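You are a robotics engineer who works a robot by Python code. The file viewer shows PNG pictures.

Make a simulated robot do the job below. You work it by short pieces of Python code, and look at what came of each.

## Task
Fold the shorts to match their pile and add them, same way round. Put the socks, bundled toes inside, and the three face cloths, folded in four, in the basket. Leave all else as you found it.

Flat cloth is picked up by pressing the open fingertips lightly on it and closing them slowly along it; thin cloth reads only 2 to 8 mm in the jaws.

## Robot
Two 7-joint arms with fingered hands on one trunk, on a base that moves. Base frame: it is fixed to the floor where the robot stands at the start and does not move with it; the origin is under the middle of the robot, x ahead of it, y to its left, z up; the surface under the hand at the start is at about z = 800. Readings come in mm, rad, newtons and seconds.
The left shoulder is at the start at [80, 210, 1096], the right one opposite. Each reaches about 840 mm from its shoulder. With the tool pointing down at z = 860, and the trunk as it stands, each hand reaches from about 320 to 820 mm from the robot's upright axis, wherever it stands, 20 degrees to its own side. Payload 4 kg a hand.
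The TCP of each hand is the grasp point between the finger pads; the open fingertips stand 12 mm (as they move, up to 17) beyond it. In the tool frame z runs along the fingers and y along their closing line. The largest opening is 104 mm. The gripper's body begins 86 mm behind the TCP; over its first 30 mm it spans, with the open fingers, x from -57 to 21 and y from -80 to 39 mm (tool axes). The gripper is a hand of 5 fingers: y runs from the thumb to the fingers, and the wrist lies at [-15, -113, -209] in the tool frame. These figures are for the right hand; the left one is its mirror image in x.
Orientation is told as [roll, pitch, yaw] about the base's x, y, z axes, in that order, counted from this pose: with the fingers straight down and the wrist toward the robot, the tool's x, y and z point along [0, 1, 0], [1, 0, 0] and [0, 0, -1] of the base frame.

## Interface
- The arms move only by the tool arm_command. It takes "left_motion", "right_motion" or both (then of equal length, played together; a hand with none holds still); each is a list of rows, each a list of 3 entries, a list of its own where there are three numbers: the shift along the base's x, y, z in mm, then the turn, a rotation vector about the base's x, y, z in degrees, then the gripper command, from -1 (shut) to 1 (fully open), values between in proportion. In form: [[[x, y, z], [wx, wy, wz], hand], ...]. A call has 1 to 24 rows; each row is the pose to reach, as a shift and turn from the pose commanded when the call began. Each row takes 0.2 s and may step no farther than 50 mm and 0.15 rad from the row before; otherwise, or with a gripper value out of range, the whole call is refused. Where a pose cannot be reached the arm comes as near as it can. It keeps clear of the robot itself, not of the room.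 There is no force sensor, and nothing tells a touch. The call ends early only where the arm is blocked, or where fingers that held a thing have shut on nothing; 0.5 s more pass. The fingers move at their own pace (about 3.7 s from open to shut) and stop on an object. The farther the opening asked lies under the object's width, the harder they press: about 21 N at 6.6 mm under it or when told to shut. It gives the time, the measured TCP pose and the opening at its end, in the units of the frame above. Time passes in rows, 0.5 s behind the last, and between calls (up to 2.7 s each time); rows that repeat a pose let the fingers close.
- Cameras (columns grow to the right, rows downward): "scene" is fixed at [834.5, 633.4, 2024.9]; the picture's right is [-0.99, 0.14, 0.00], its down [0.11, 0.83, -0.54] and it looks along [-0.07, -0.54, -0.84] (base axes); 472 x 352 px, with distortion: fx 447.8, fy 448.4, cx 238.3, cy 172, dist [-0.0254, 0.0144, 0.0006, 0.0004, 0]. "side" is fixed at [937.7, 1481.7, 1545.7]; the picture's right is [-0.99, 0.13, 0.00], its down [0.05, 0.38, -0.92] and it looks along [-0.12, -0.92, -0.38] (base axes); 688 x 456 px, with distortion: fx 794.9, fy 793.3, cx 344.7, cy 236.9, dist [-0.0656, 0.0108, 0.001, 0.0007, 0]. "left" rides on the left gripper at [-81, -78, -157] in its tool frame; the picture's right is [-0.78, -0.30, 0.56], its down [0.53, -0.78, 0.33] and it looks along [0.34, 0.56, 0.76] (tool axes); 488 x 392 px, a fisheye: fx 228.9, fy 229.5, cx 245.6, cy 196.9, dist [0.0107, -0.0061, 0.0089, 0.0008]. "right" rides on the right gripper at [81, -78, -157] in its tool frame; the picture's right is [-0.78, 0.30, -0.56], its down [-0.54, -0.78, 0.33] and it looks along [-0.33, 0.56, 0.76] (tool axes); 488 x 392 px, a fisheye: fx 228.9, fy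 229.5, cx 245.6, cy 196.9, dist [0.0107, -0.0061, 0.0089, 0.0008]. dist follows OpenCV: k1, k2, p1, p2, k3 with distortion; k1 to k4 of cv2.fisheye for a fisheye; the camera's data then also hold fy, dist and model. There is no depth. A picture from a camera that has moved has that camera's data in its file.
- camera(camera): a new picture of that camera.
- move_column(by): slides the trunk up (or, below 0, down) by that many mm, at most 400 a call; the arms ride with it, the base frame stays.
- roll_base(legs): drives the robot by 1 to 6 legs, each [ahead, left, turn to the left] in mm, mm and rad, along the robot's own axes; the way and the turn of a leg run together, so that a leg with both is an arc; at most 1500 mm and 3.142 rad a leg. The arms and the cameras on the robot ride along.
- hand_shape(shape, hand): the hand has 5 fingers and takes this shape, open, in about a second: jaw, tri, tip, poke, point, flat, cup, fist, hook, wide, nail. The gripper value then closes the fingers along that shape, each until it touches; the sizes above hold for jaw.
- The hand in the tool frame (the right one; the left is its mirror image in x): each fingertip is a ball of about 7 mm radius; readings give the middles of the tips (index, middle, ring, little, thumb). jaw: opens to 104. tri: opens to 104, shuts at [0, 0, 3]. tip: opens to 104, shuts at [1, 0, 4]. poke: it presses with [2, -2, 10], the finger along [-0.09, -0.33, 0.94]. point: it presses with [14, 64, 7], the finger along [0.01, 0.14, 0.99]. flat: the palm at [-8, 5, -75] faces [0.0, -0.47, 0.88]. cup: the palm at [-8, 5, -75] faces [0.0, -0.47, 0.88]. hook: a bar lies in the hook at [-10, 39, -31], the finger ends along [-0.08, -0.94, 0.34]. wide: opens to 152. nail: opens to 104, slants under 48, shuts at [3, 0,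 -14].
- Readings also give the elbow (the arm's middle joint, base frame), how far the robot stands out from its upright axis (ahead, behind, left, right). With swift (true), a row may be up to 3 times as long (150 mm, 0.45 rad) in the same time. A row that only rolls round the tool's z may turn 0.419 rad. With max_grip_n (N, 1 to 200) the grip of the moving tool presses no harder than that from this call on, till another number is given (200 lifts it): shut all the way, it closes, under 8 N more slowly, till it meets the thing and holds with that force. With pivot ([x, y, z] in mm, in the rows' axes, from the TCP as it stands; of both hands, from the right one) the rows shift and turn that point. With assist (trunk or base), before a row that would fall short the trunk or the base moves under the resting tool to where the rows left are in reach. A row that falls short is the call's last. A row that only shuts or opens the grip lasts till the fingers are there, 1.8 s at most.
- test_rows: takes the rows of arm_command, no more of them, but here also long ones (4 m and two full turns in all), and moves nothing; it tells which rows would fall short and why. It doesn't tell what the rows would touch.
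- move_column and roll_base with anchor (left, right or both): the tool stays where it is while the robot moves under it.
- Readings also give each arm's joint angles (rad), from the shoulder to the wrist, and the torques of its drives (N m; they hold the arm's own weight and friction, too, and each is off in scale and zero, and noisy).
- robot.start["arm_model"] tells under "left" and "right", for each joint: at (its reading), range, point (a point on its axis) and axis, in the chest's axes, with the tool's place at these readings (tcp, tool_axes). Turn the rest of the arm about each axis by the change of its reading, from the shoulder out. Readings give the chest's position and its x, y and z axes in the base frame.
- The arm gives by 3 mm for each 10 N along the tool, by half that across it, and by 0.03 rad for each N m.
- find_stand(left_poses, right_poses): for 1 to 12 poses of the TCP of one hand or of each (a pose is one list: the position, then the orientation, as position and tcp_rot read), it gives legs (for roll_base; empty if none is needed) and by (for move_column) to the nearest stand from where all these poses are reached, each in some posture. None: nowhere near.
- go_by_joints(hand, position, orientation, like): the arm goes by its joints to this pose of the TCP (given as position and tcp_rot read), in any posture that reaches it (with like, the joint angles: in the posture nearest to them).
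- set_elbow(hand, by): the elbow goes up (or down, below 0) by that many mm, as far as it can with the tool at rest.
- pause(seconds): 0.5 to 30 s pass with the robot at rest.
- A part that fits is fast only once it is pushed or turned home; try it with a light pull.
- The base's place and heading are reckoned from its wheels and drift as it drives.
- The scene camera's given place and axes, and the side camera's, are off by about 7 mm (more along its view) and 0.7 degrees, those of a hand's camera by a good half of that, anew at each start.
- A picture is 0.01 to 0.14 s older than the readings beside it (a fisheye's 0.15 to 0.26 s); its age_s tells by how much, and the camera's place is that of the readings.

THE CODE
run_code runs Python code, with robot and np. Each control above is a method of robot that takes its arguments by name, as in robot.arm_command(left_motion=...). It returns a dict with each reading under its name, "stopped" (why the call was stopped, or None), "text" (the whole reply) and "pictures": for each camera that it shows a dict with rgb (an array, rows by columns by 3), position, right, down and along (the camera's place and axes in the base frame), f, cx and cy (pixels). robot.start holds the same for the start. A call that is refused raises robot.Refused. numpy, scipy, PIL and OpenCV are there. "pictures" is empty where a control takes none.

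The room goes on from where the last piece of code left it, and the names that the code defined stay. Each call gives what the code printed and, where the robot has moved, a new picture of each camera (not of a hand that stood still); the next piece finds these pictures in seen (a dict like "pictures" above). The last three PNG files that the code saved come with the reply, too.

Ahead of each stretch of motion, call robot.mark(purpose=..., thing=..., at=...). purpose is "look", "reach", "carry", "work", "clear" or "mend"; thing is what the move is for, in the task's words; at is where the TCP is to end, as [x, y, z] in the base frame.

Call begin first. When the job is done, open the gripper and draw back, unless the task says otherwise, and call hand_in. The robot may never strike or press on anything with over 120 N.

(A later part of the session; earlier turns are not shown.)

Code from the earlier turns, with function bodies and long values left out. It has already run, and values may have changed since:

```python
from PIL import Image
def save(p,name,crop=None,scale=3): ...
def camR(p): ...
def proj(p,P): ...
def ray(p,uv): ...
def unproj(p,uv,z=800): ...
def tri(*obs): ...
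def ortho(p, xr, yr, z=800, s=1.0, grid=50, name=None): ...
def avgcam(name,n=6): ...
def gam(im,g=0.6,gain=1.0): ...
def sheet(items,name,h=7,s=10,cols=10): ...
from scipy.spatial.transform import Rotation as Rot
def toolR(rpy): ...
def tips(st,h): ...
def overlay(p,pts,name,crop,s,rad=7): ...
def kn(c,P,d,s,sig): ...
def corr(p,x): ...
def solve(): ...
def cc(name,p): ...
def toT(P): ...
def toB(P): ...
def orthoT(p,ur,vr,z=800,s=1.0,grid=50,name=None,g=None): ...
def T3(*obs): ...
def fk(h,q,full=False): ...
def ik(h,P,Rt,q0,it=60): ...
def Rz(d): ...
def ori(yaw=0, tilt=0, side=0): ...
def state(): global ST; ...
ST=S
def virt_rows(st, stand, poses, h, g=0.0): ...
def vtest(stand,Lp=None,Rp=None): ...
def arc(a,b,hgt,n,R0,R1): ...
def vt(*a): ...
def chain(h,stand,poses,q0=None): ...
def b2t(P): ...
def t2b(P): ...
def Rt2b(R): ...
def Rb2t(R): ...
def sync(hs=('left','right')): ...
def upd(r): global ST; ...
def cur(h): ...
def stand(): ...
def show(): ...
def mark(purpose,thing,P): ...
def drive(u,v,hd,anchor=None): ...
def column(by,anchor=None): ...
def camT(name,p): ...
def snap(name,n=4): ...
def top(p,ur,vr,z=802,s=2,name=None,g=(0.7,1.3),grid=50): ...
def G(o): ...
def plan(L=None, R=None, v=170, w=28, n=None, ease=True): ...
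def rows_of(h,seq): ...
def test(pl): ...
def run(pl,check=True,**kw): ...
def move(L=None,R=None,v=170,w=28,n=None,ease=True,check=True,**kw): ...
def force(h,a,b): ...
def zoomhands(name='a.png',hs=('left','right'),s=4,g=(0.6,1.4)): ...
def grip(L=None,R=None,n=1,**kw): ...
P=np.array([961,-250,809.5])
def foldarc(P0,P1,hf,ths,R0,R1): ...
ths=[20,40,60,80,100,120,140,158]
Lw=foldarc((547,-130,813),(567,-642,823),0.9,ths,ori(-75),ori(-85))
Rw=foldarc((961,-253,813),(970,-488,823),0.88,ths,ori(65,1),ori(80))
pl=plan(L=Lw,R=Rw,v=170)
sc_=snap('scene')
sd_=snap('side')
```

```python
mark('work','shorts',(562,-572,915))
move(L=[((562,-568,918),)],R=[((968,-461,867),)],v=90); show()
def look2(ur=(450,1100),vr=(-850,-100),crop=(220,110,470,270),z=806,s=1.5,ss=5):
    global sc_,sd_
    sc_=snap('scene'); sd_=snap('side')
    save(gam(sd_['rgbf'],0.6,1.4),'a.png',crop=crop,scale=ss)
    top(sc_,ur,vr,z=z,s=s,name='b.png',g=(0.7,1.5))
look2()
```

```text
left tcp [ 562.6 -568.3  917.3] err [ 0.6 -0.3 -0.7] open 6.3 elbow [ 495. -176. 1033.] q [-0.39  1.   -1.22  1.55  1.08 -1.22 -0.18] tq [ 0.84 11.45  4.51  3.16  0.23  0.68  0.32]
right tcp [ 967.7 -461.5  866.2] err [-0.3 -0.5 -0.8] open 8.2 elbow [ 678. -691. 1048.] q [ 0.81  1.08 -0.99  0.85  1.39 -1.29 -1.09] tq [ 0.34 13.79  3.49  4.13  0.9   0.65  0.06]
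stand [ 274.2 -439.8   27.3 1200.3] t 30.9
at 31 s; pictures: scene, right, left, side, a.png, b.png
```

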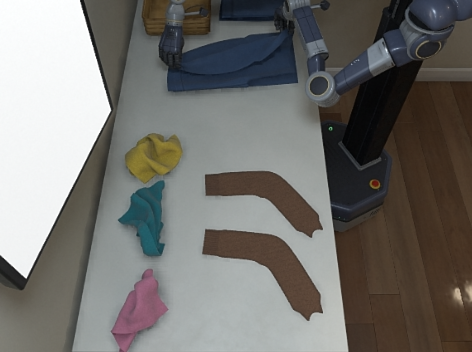

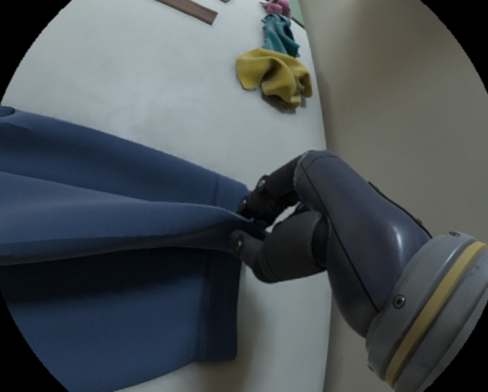

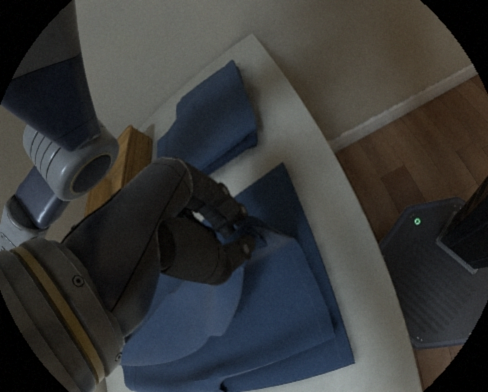

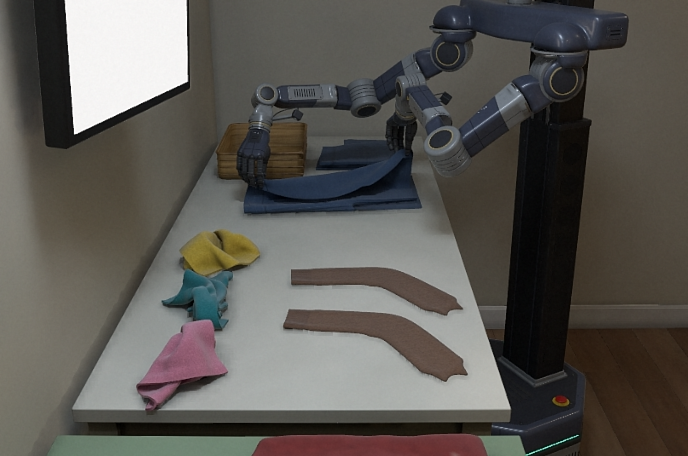

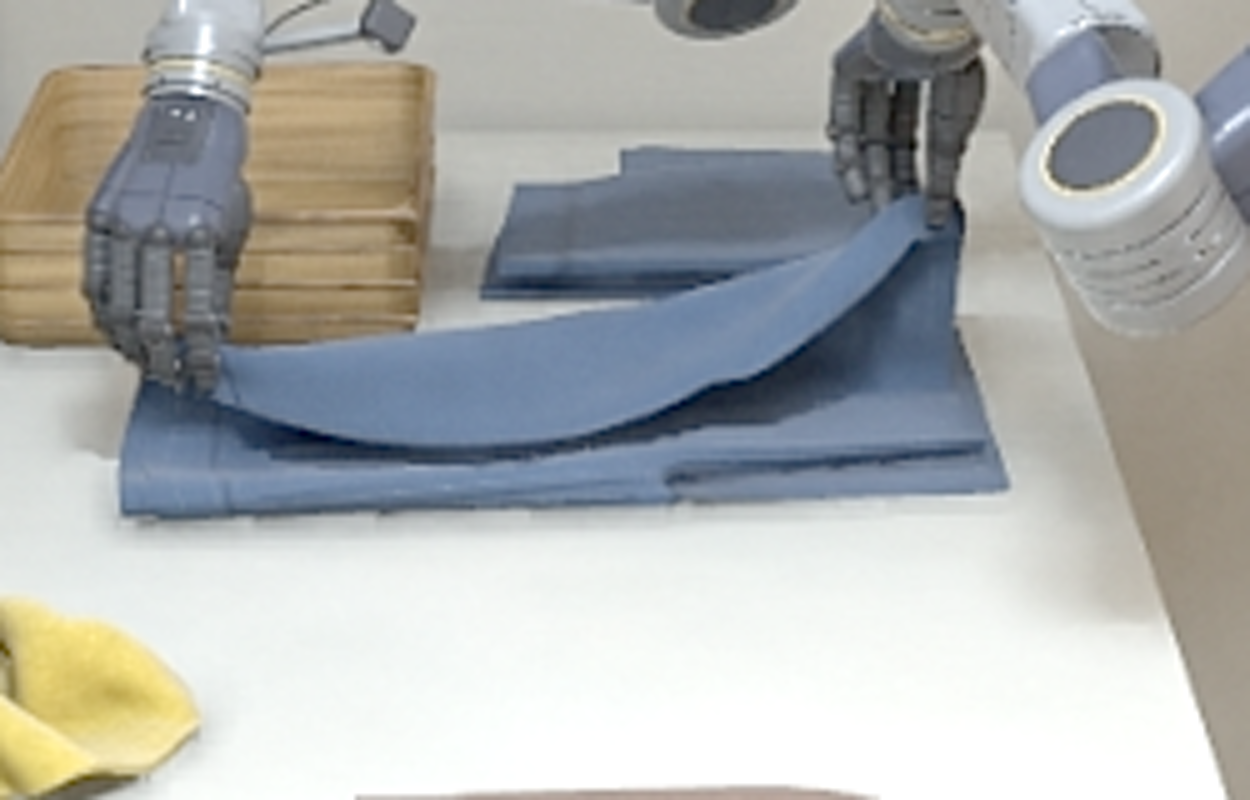

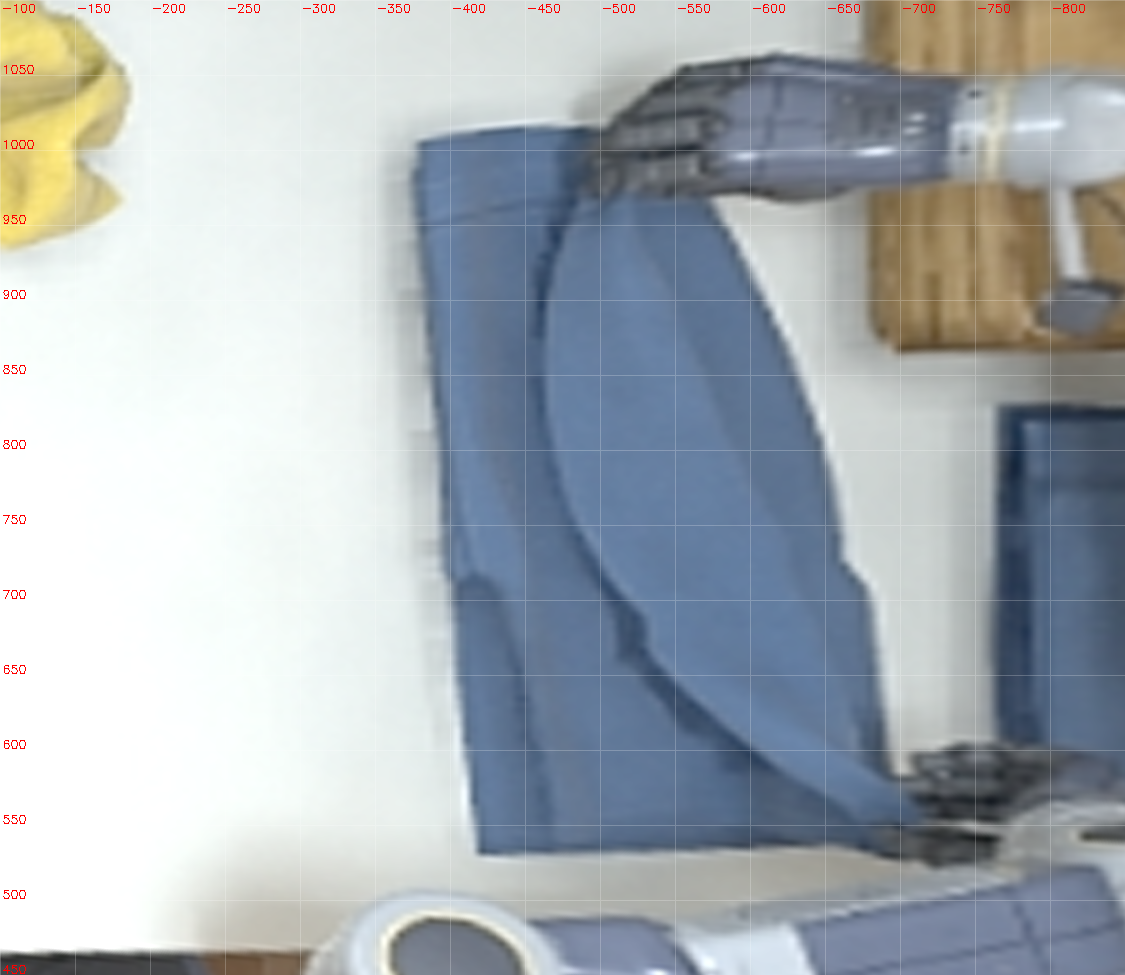

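```python
mark('mend','shorts',(563,-545,892))
move(L=[((562,-500,975),ori(-82)),((561,-418,1012),ori(-82))],R=[((965,-440,882),),((962,-412,895),)],v=140); show()
look2()
```

```text
left tcp [ 562.  -418.2 1011.3] err [ 1.  -0.2 -0.7] open 5.9 elbow [ 466.  -72. 1052.] q [ 0.04  1.09 -1.07  1.88  1.37 -1.52 -0.26] tq [1.36 9.04 4.31 1.97 0.3  0.66 0.26]
right tcp [ 962.3 -412.8  894.5] err [ 0.3 -0.8 -0.5] open 8.2 elbow [ 691. -673. 1057.] q [ 0.74  1.11 -0.99  0.91  1.37 -1.28 -0.95] tq [ 0.79 13.99  3.61  4.27  0.81  0.68  0.03]
stand [ 274.2 -439.8   27.3 1199.9] t 33.3
at 35 s; pictures: scene, right, left, side, a.png, b.png
```

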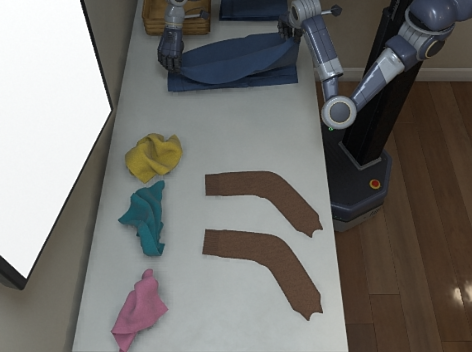

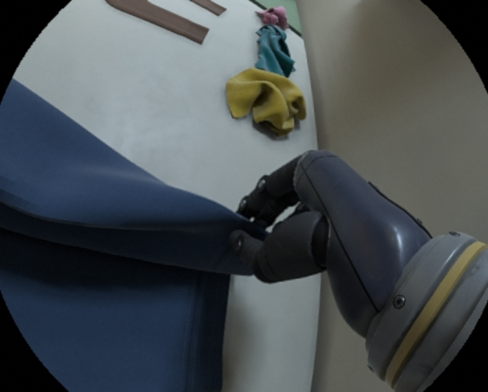

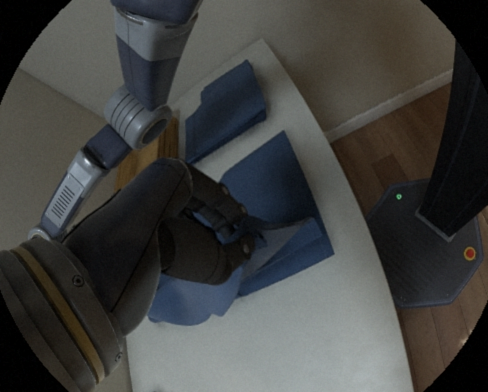

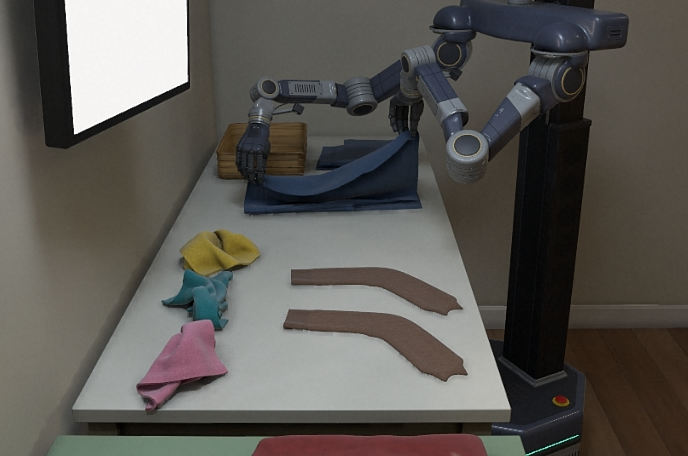

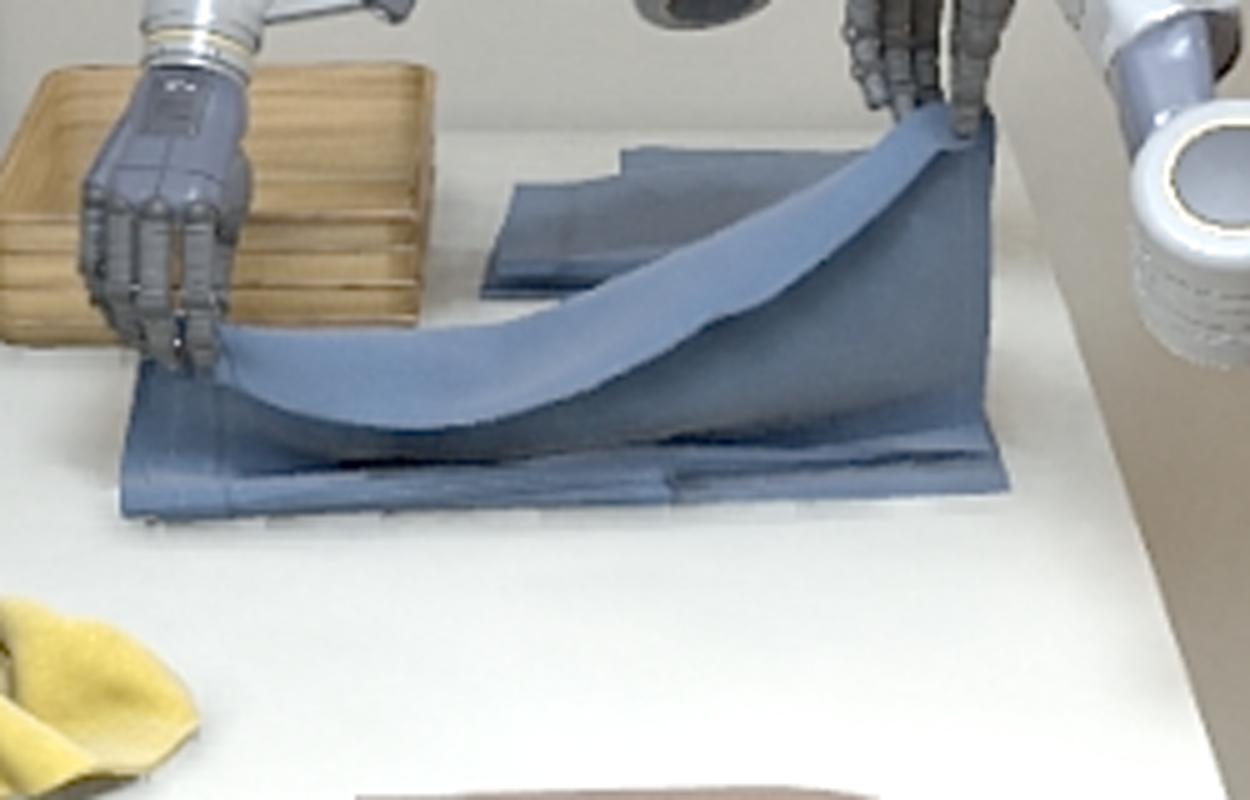

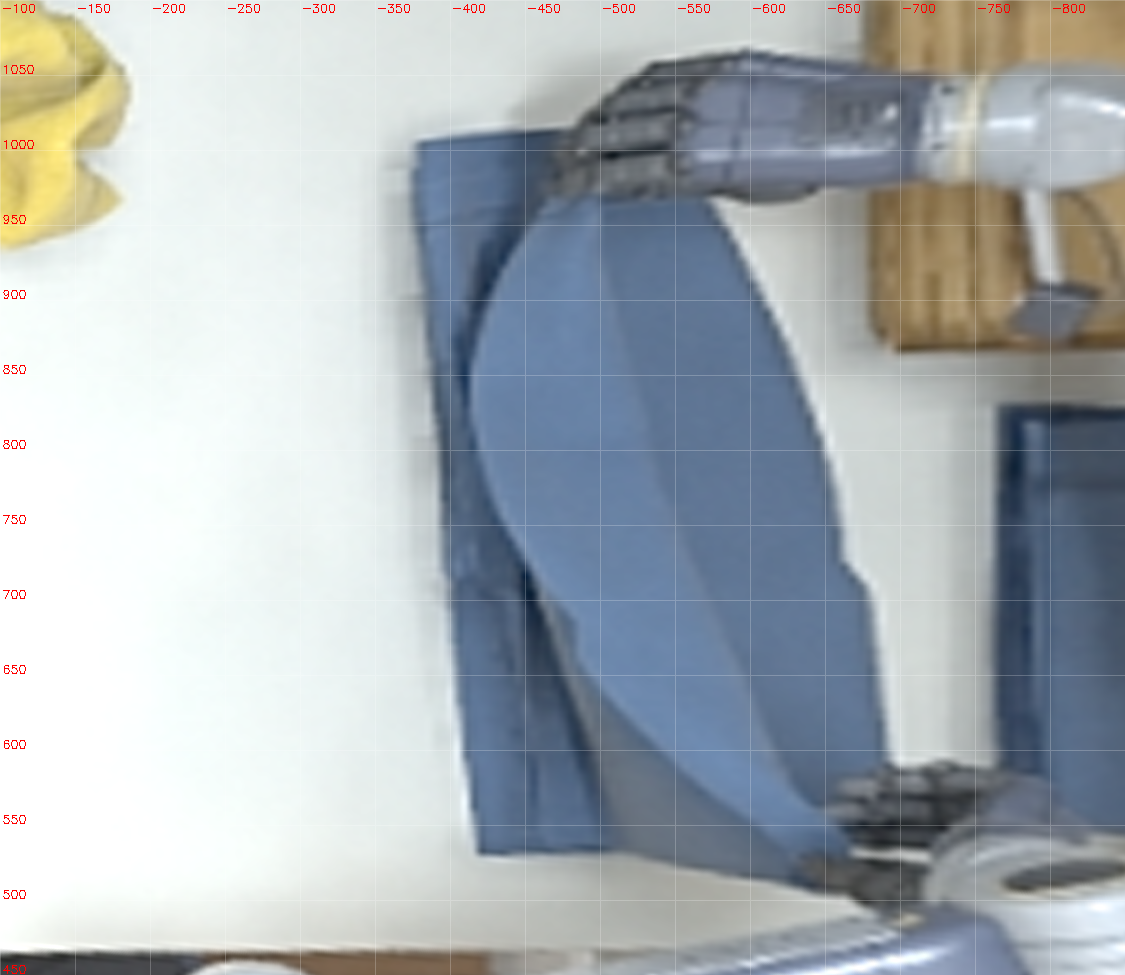

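```python
move(L=[((559,-408,1056),)],R=[((961,-390,918),)],v=100); show()
look2()
l_=snap('left'); save(gam(l_['rgbf'],0.6,1.5),'c.png',crop=(130,130,380,350),scale=4)
```

```text
left tcp [ 560.2 -409.  1055.1] err [ 1.2 -1.  -0.9] open 5.9 elbow [ 481.  -72. 1078.] q [ 0.02  1.19 -0.97  1.87  1.47 -1.6  -0.2 ] tq [1.08 9.31 4.03 0.87 0.28 0.82 0.3 ]
right tcp [ 961.4 -390.8  917.4] err [ 0.4 -0.8 -0.6] open 8.2 elbow [ 700. -663. 1068.] q [ 0.69  1.15 -0.97  0.92  1.36 -1.3  -0.88] tq [ 0.56 14.26  3.55  3.99  0.73  0.82  0.09]
stand [ 274.2 -439.8   27.3 1199.9] t 36.4
at 39 s; pictures: scene, right, left, side, a.png, b.png, c.png
```

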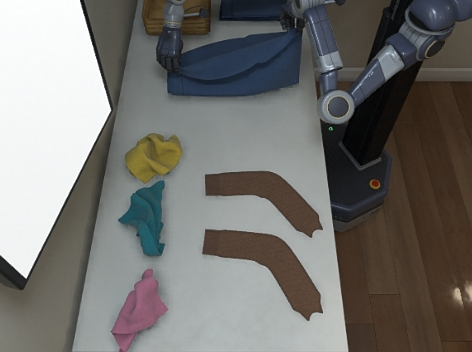

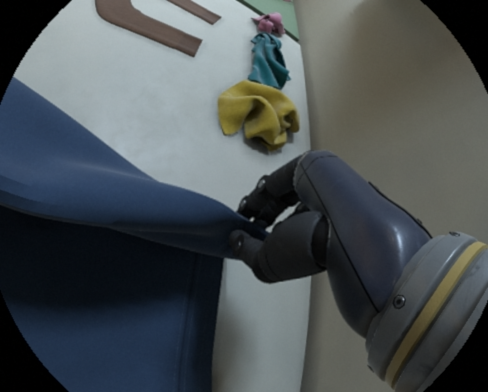

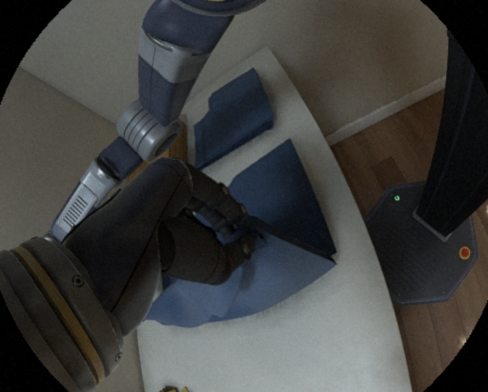

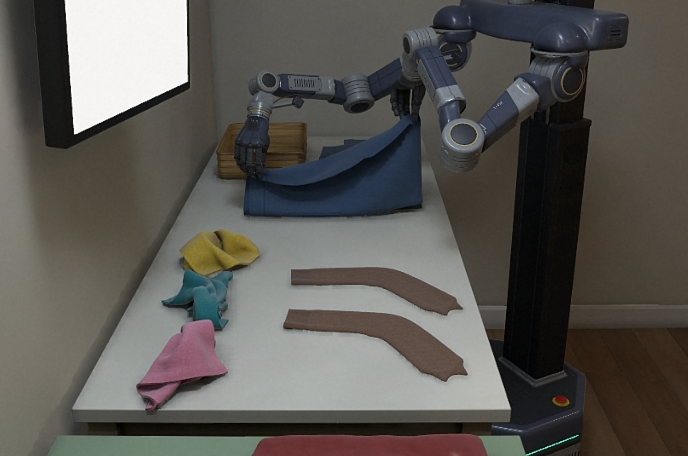

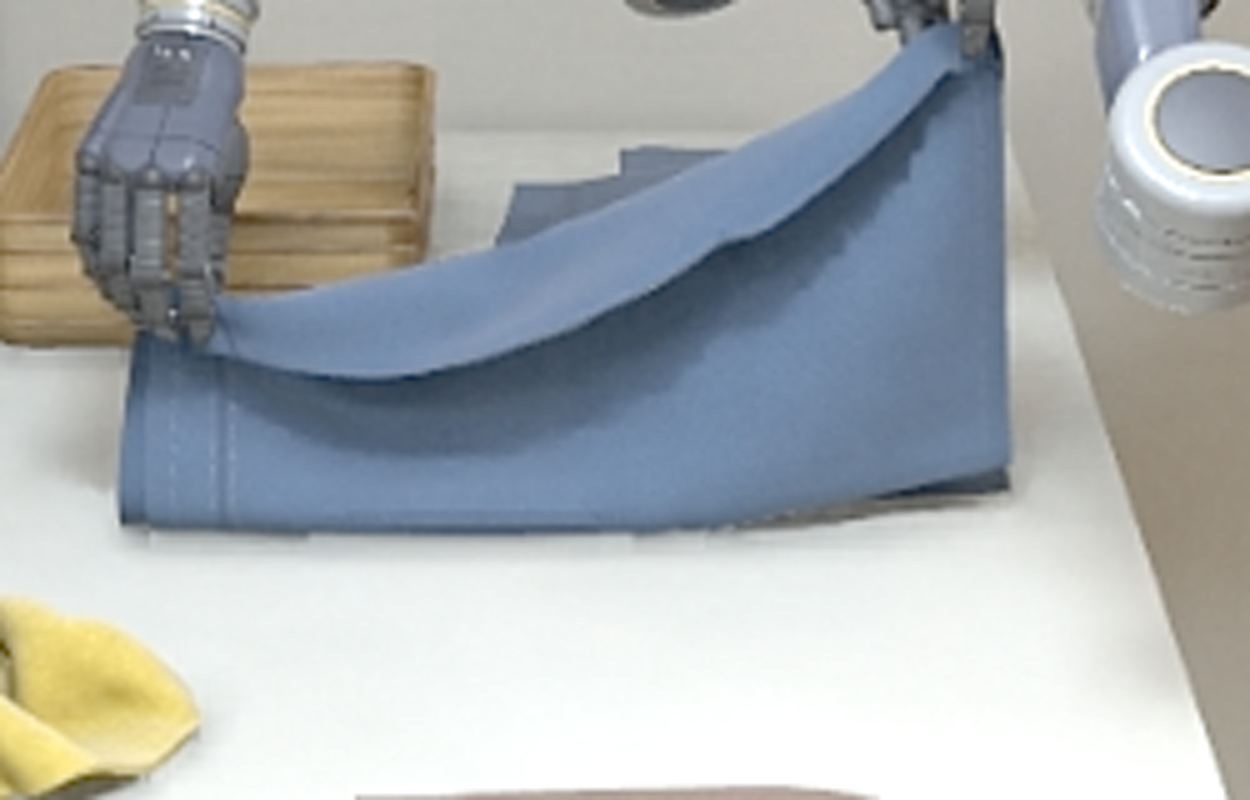

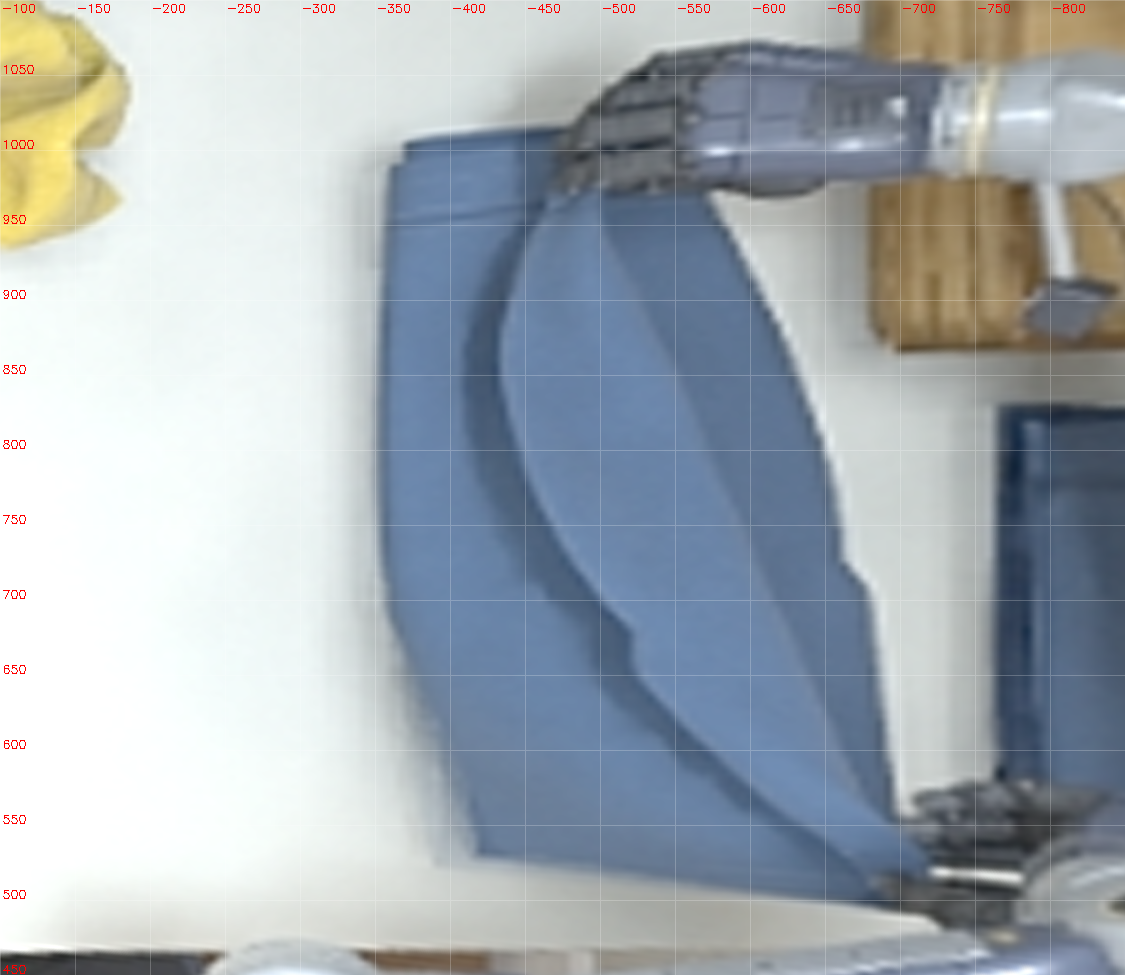

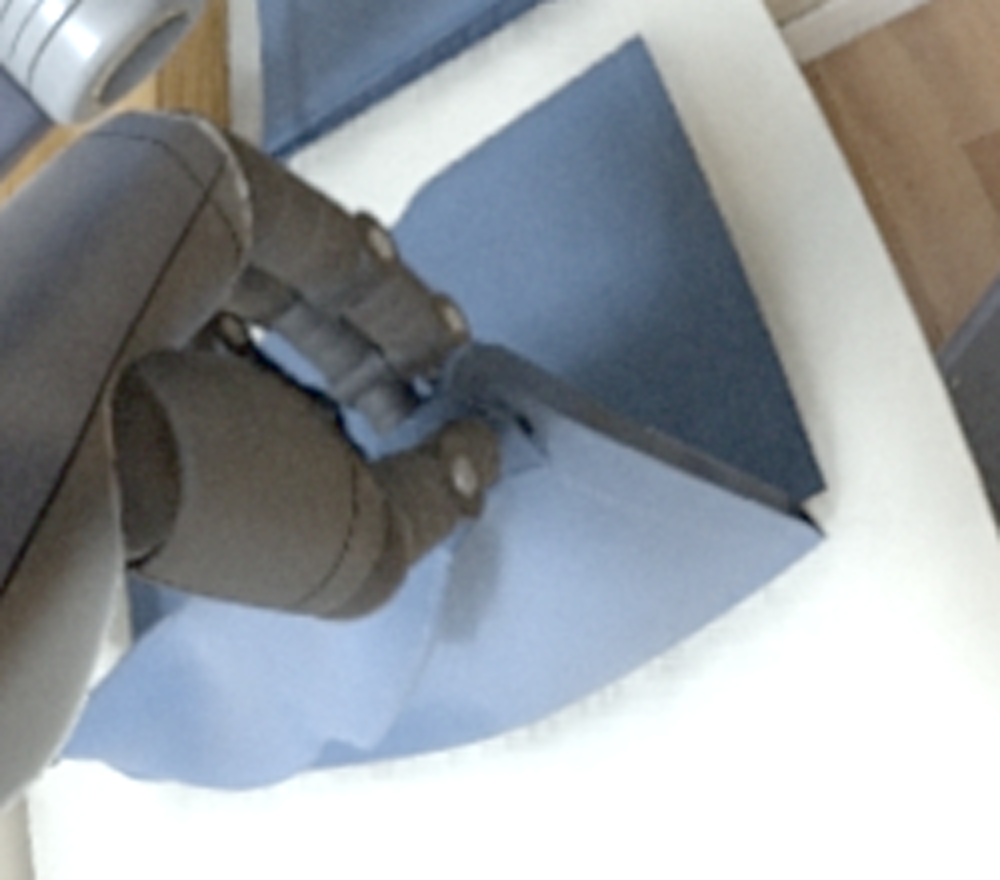

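```python
print(tri((sd_,(421.6,202.6)),(l_,(335.8,263.8))))
mark('work','shorts',(566,-642,826))
Lw=[((560,-445,1040),ori(-82)),((562,-490,990),),((564,-560,918),),((565,-620,853),ori(-85)),((566,-642,826),)]
Rw=[((962,-402,912),),((964,-420,895),),((966,-445,868),),((968,-468,838),),((969,-477,825),)]
move(L=Lw,R=Rw,v=130); show()
look2(); l_=snap('left'); r_=snap('right')
a=top(l_,(480,800),(-760,-380),z=810,s=2,g=(0.6,1.6)); b=top(r_,(730,1050),(-700,-320),z=810,s=2,g=(0.7,1.5))
Image.fromarray(np.hstack([a,b])).save('c.png')
```

```text
(array([ 531.7 , -401.47,  823.73]), [0.3, 0.3])
left tcp [ 567.1 -642.   825.5] err [ 1.1 -0.  -0.5] open 5.9 elbow [ 488. -239. 1021.] q [-0.65  0.95 -1.26  1.18  1.05 -0.96 -0.28] tq [ 0.98 11.57  3.87  4.42  0.37  0.93  0.38]
right tcp [ 969.1 -478.5  824.5] err [ 0.1 -1.5 -0.5] open 8.2 elbow [ 671. -687. 1034.] q [ 0.81  1.02 -0.97  0.76  1.38 -1.25 -1.21] tq [ 0.57 14.34  2.98  3.58  0.77  0.56  0.08]
stand [ 274.2 -439.8   27.4 1200.4] t 42.1
at 42 s; pictures: scene, right, left, side, a.png, b.png, c.png
```

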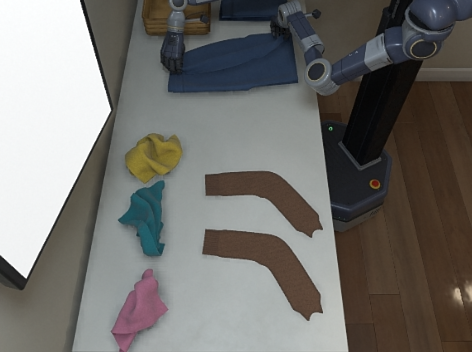

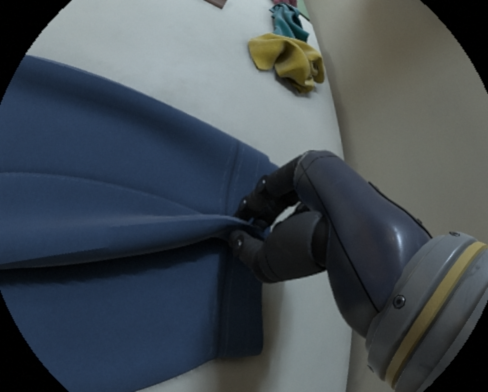

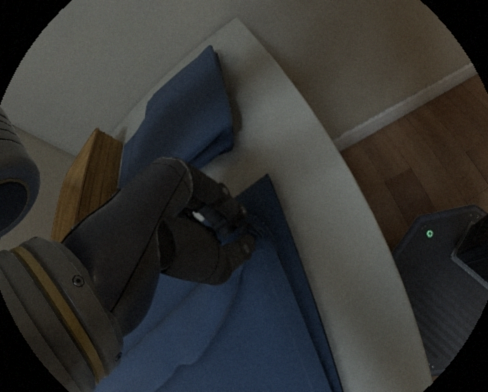

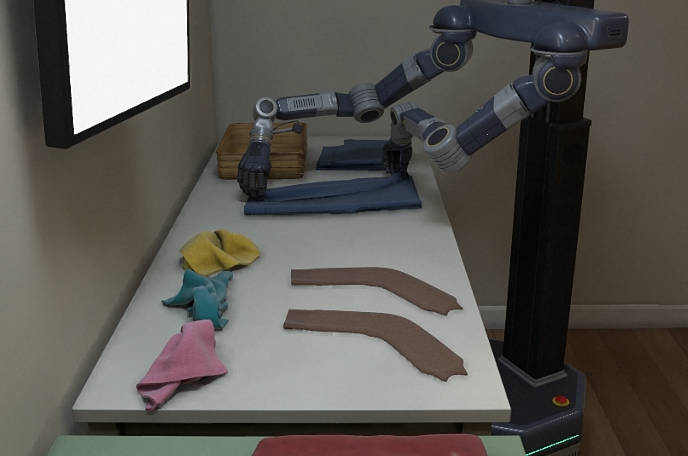

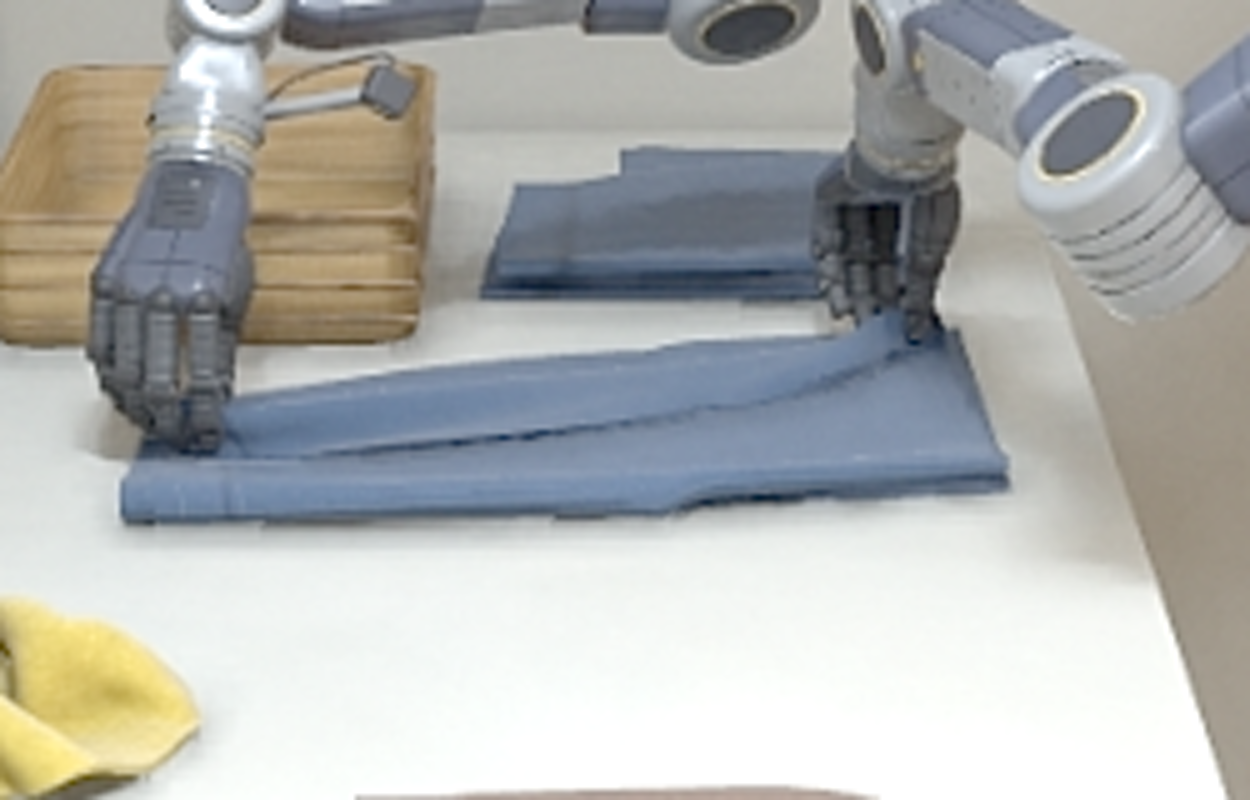

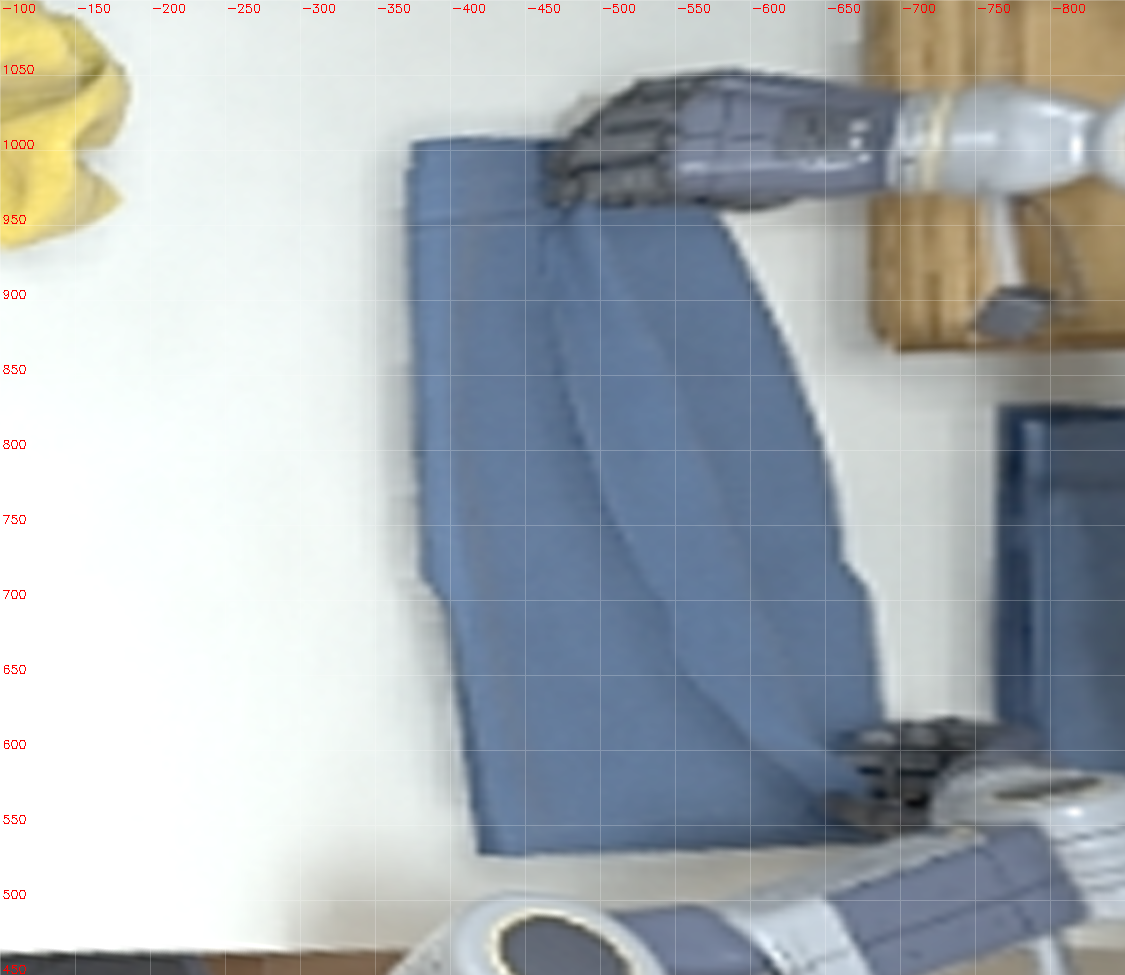

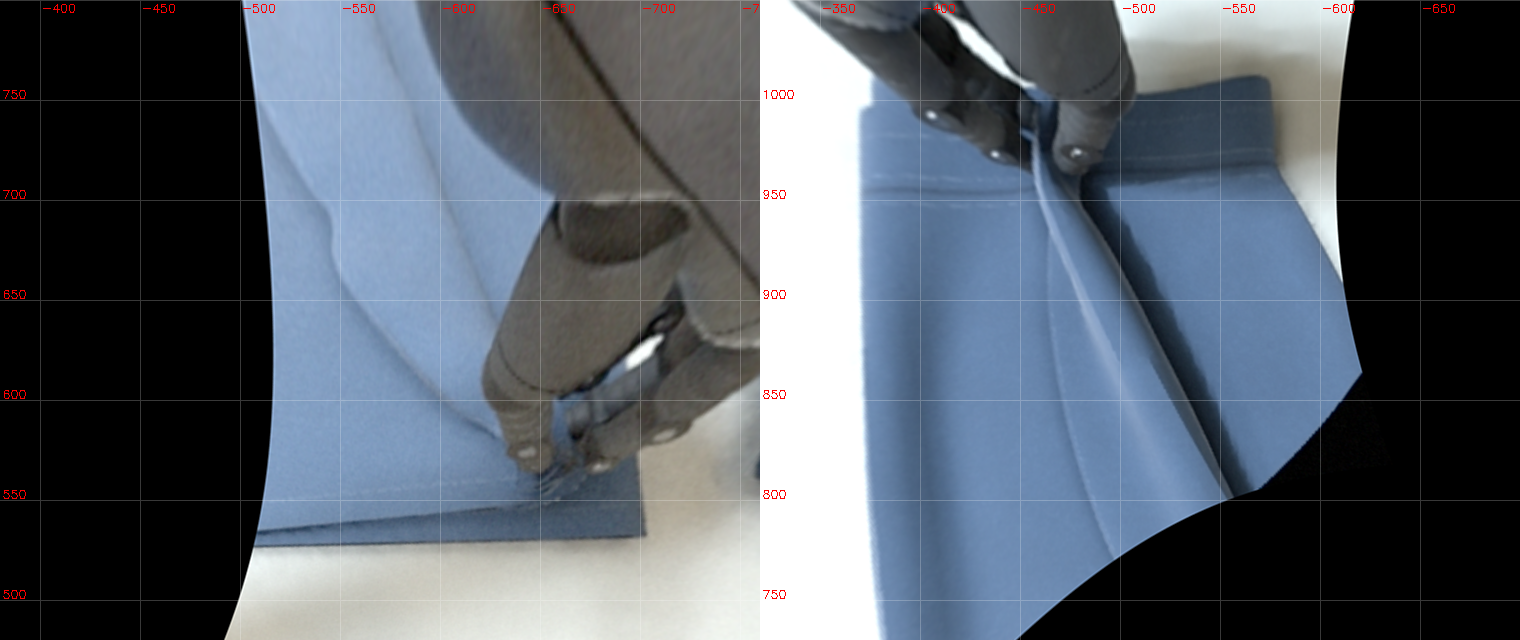

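```python
mark('clear','shorts',(560,-650,880))
move(L=[((556,-644,829),)],R=[((971,-480,829),)],v=50)
grip(L=30,R=30)
look2()
l_=snap('left'); r_=snap('right')
a=top(l_,(480,800),(-760,-380),z=810,s=2,g=(0.6,1.6)); b=top(r_,(730,1050),(-700,-320),z=810,s=2,g=(0.7,1.5))
Image.fromarray(np.hstack([a,b])).save('c.png'); show()
```

```text
left tcp [ 556.5 -644.5  827.9] err [ 0.5 -0.5 -1.1] open 32.3 elbow [ 486. -239. 1019.] q [-0.65  0.94 -1.26  1.21  1.02 -0.96 -0.24] tq [ 1.35 11.99  4.37  3.68  0.12  0.73  0.25]
right tcp [ 971.3 -481.1  828.7] err [ 0.3 -1.1 -0.3] open 30.0 elbow [ 673. -688. 1037.] q [ 0.81  1.03 -0.96  0.76  1.38 -1.26 -1.21] tq [ 0.39 13.67  2.92  4.6   0.91  0.4   0.05]
stand [ 274.2 -439.8   27.3 1200.4] t 44.2
at 44 s; pictures: scene, right, left, side, a.png, b.png, c.png
```

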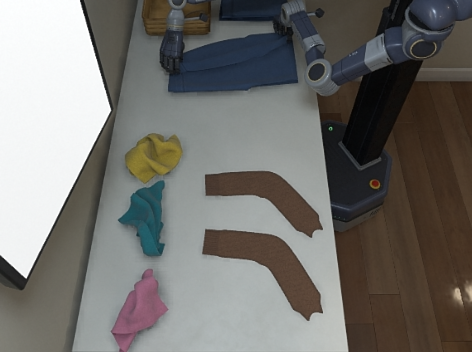

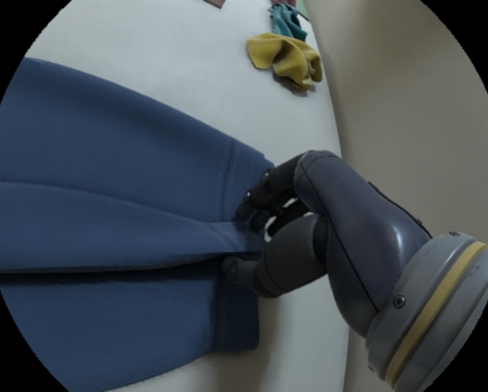

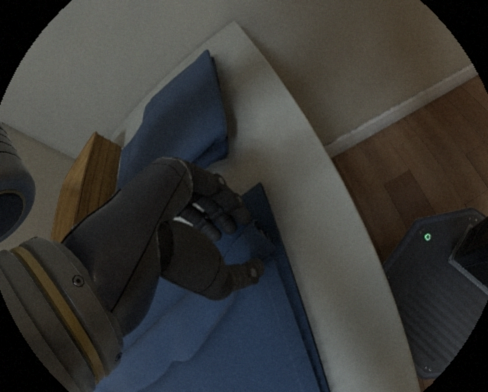

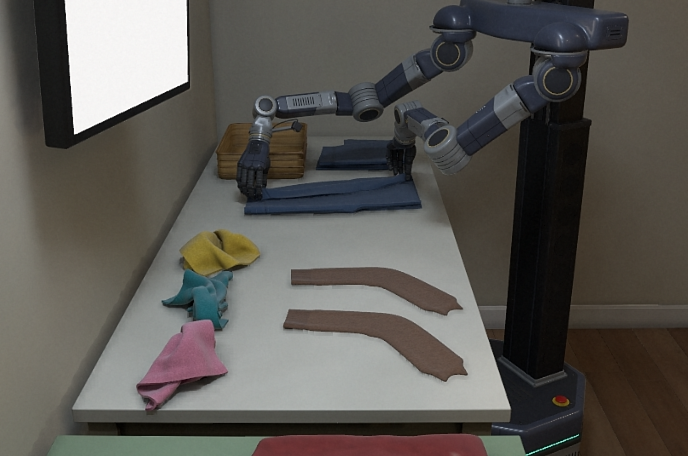

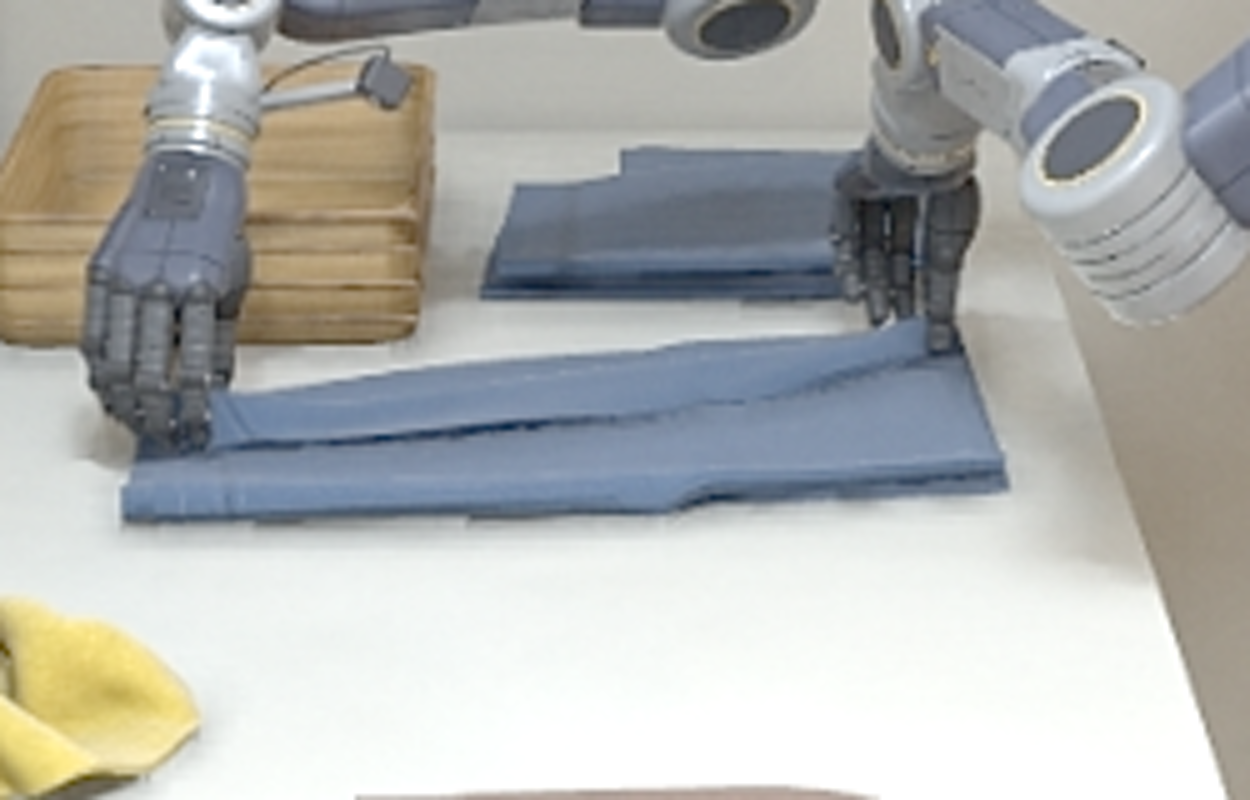

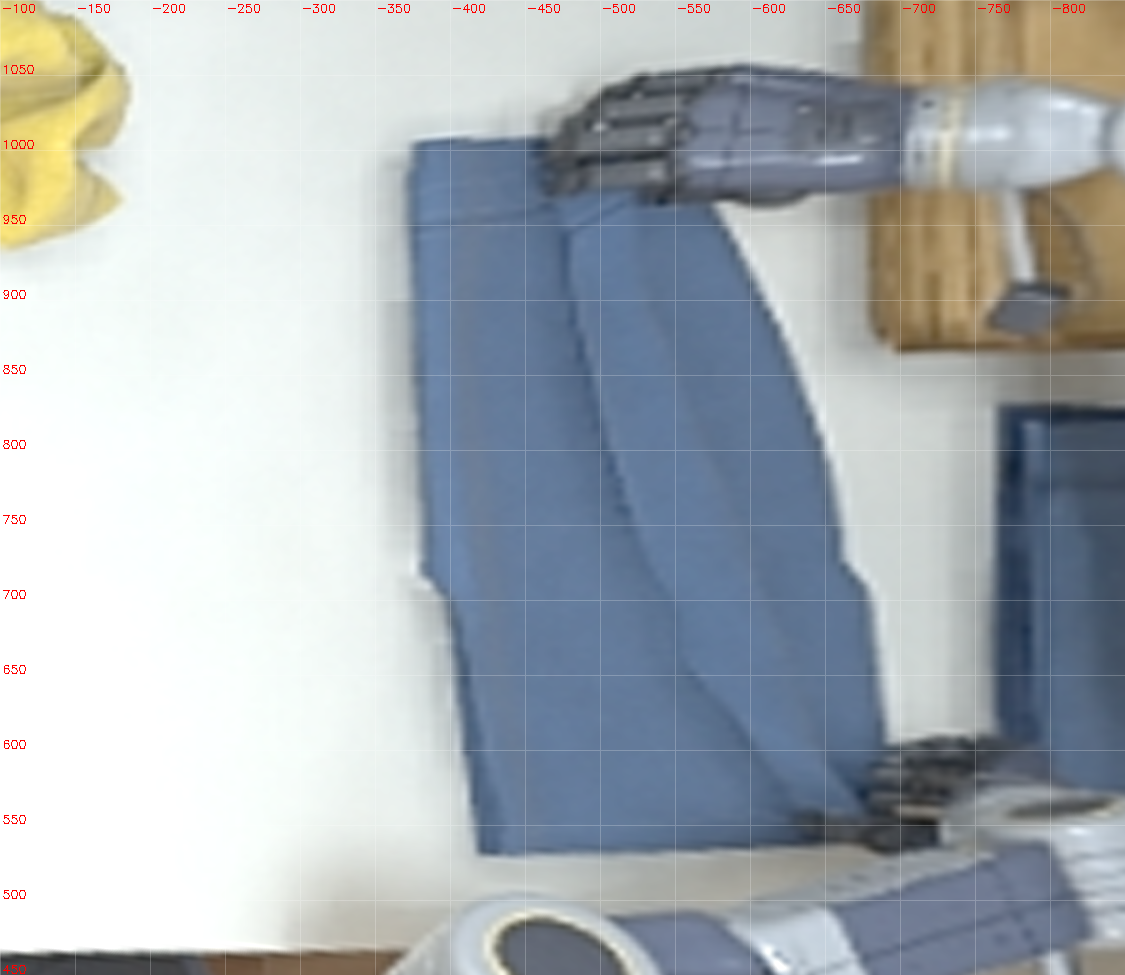

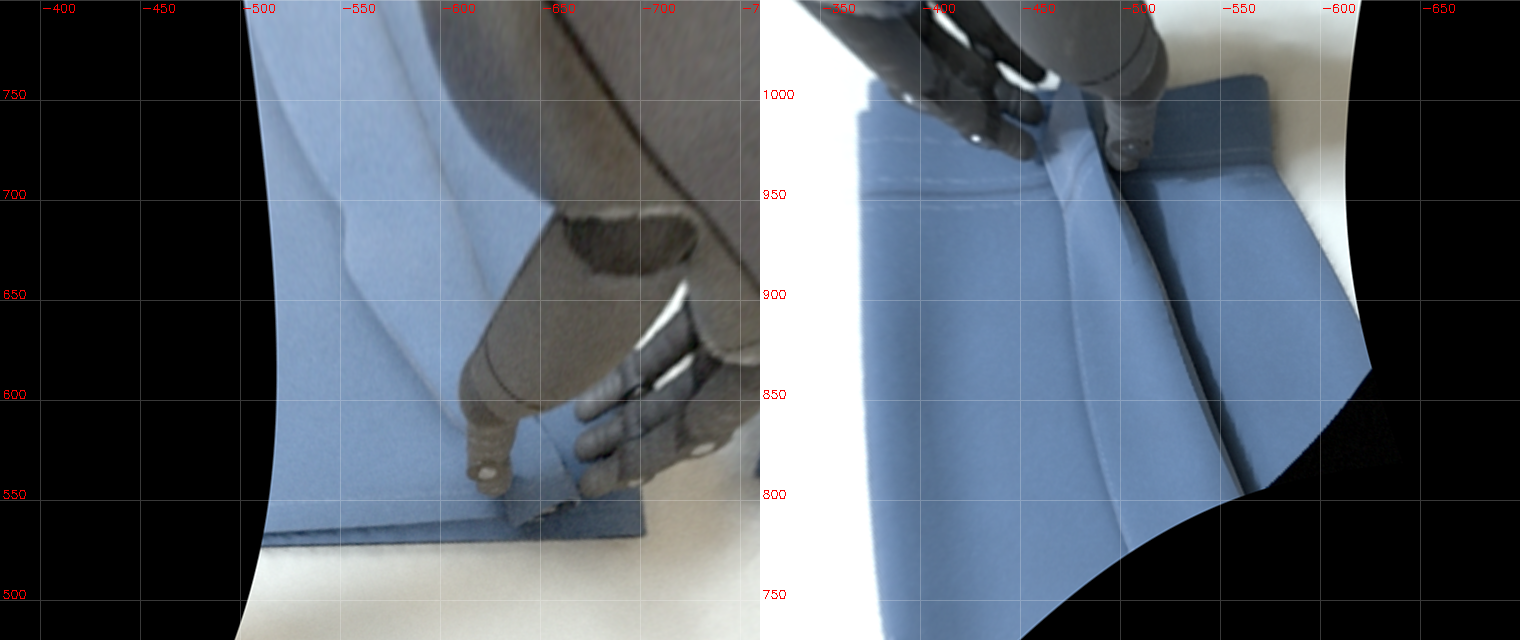

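```python
mark('work','shorts',(972,-592,826))
pl=plan(L=[((556,-660,825),ori(-80)),((556,-722,824),ori(-70))],R=[((972,-503,826),),((974,-592,825),ori(70))],v=90); print(test(pl))
run(pl); show()
look2(); l_=snap('left'); r_=snap('right')
a=top(l_,(480,800),(-760,-380),z=810,s=2,g=(0.6,1.6)); b=top(r_,(730,1050),(-700,-320),z=810,s=2,g=(0.7,1.5))
Image.fromarray(np.hstack([a,b])).save('c.png')
```

```text
every row is in reach
left tcp [ 556.6 -722.4  823.5] err [ 0.6 -0.4 -0.5] open 32.3 elbow [ 479. -314. 1035.] q [-0.95  1.01 -1.2   0.97  0.8  -0.89  0.17] tq [ 1.53 13.43  3.63  3.87 -0.1   0.82  0.25]
right tcp [ 974.2 -593.2  824. ] err [ 0.2 -1.2 -1. ] open 30.0 elbow [ 648. -732. 1036.] q [ 1.01  1.03 -0.95  0.74  1.38 -1.3  -1.28] tq [ 0.41 14.28  2.47  4.26  0.86  0.37  0.14]
stand [ 274.2 -439.8   27.4 1201.1] t 46.4
at 47 s; pictures: scene, right, left, side, a.png, b.png, c.png
```

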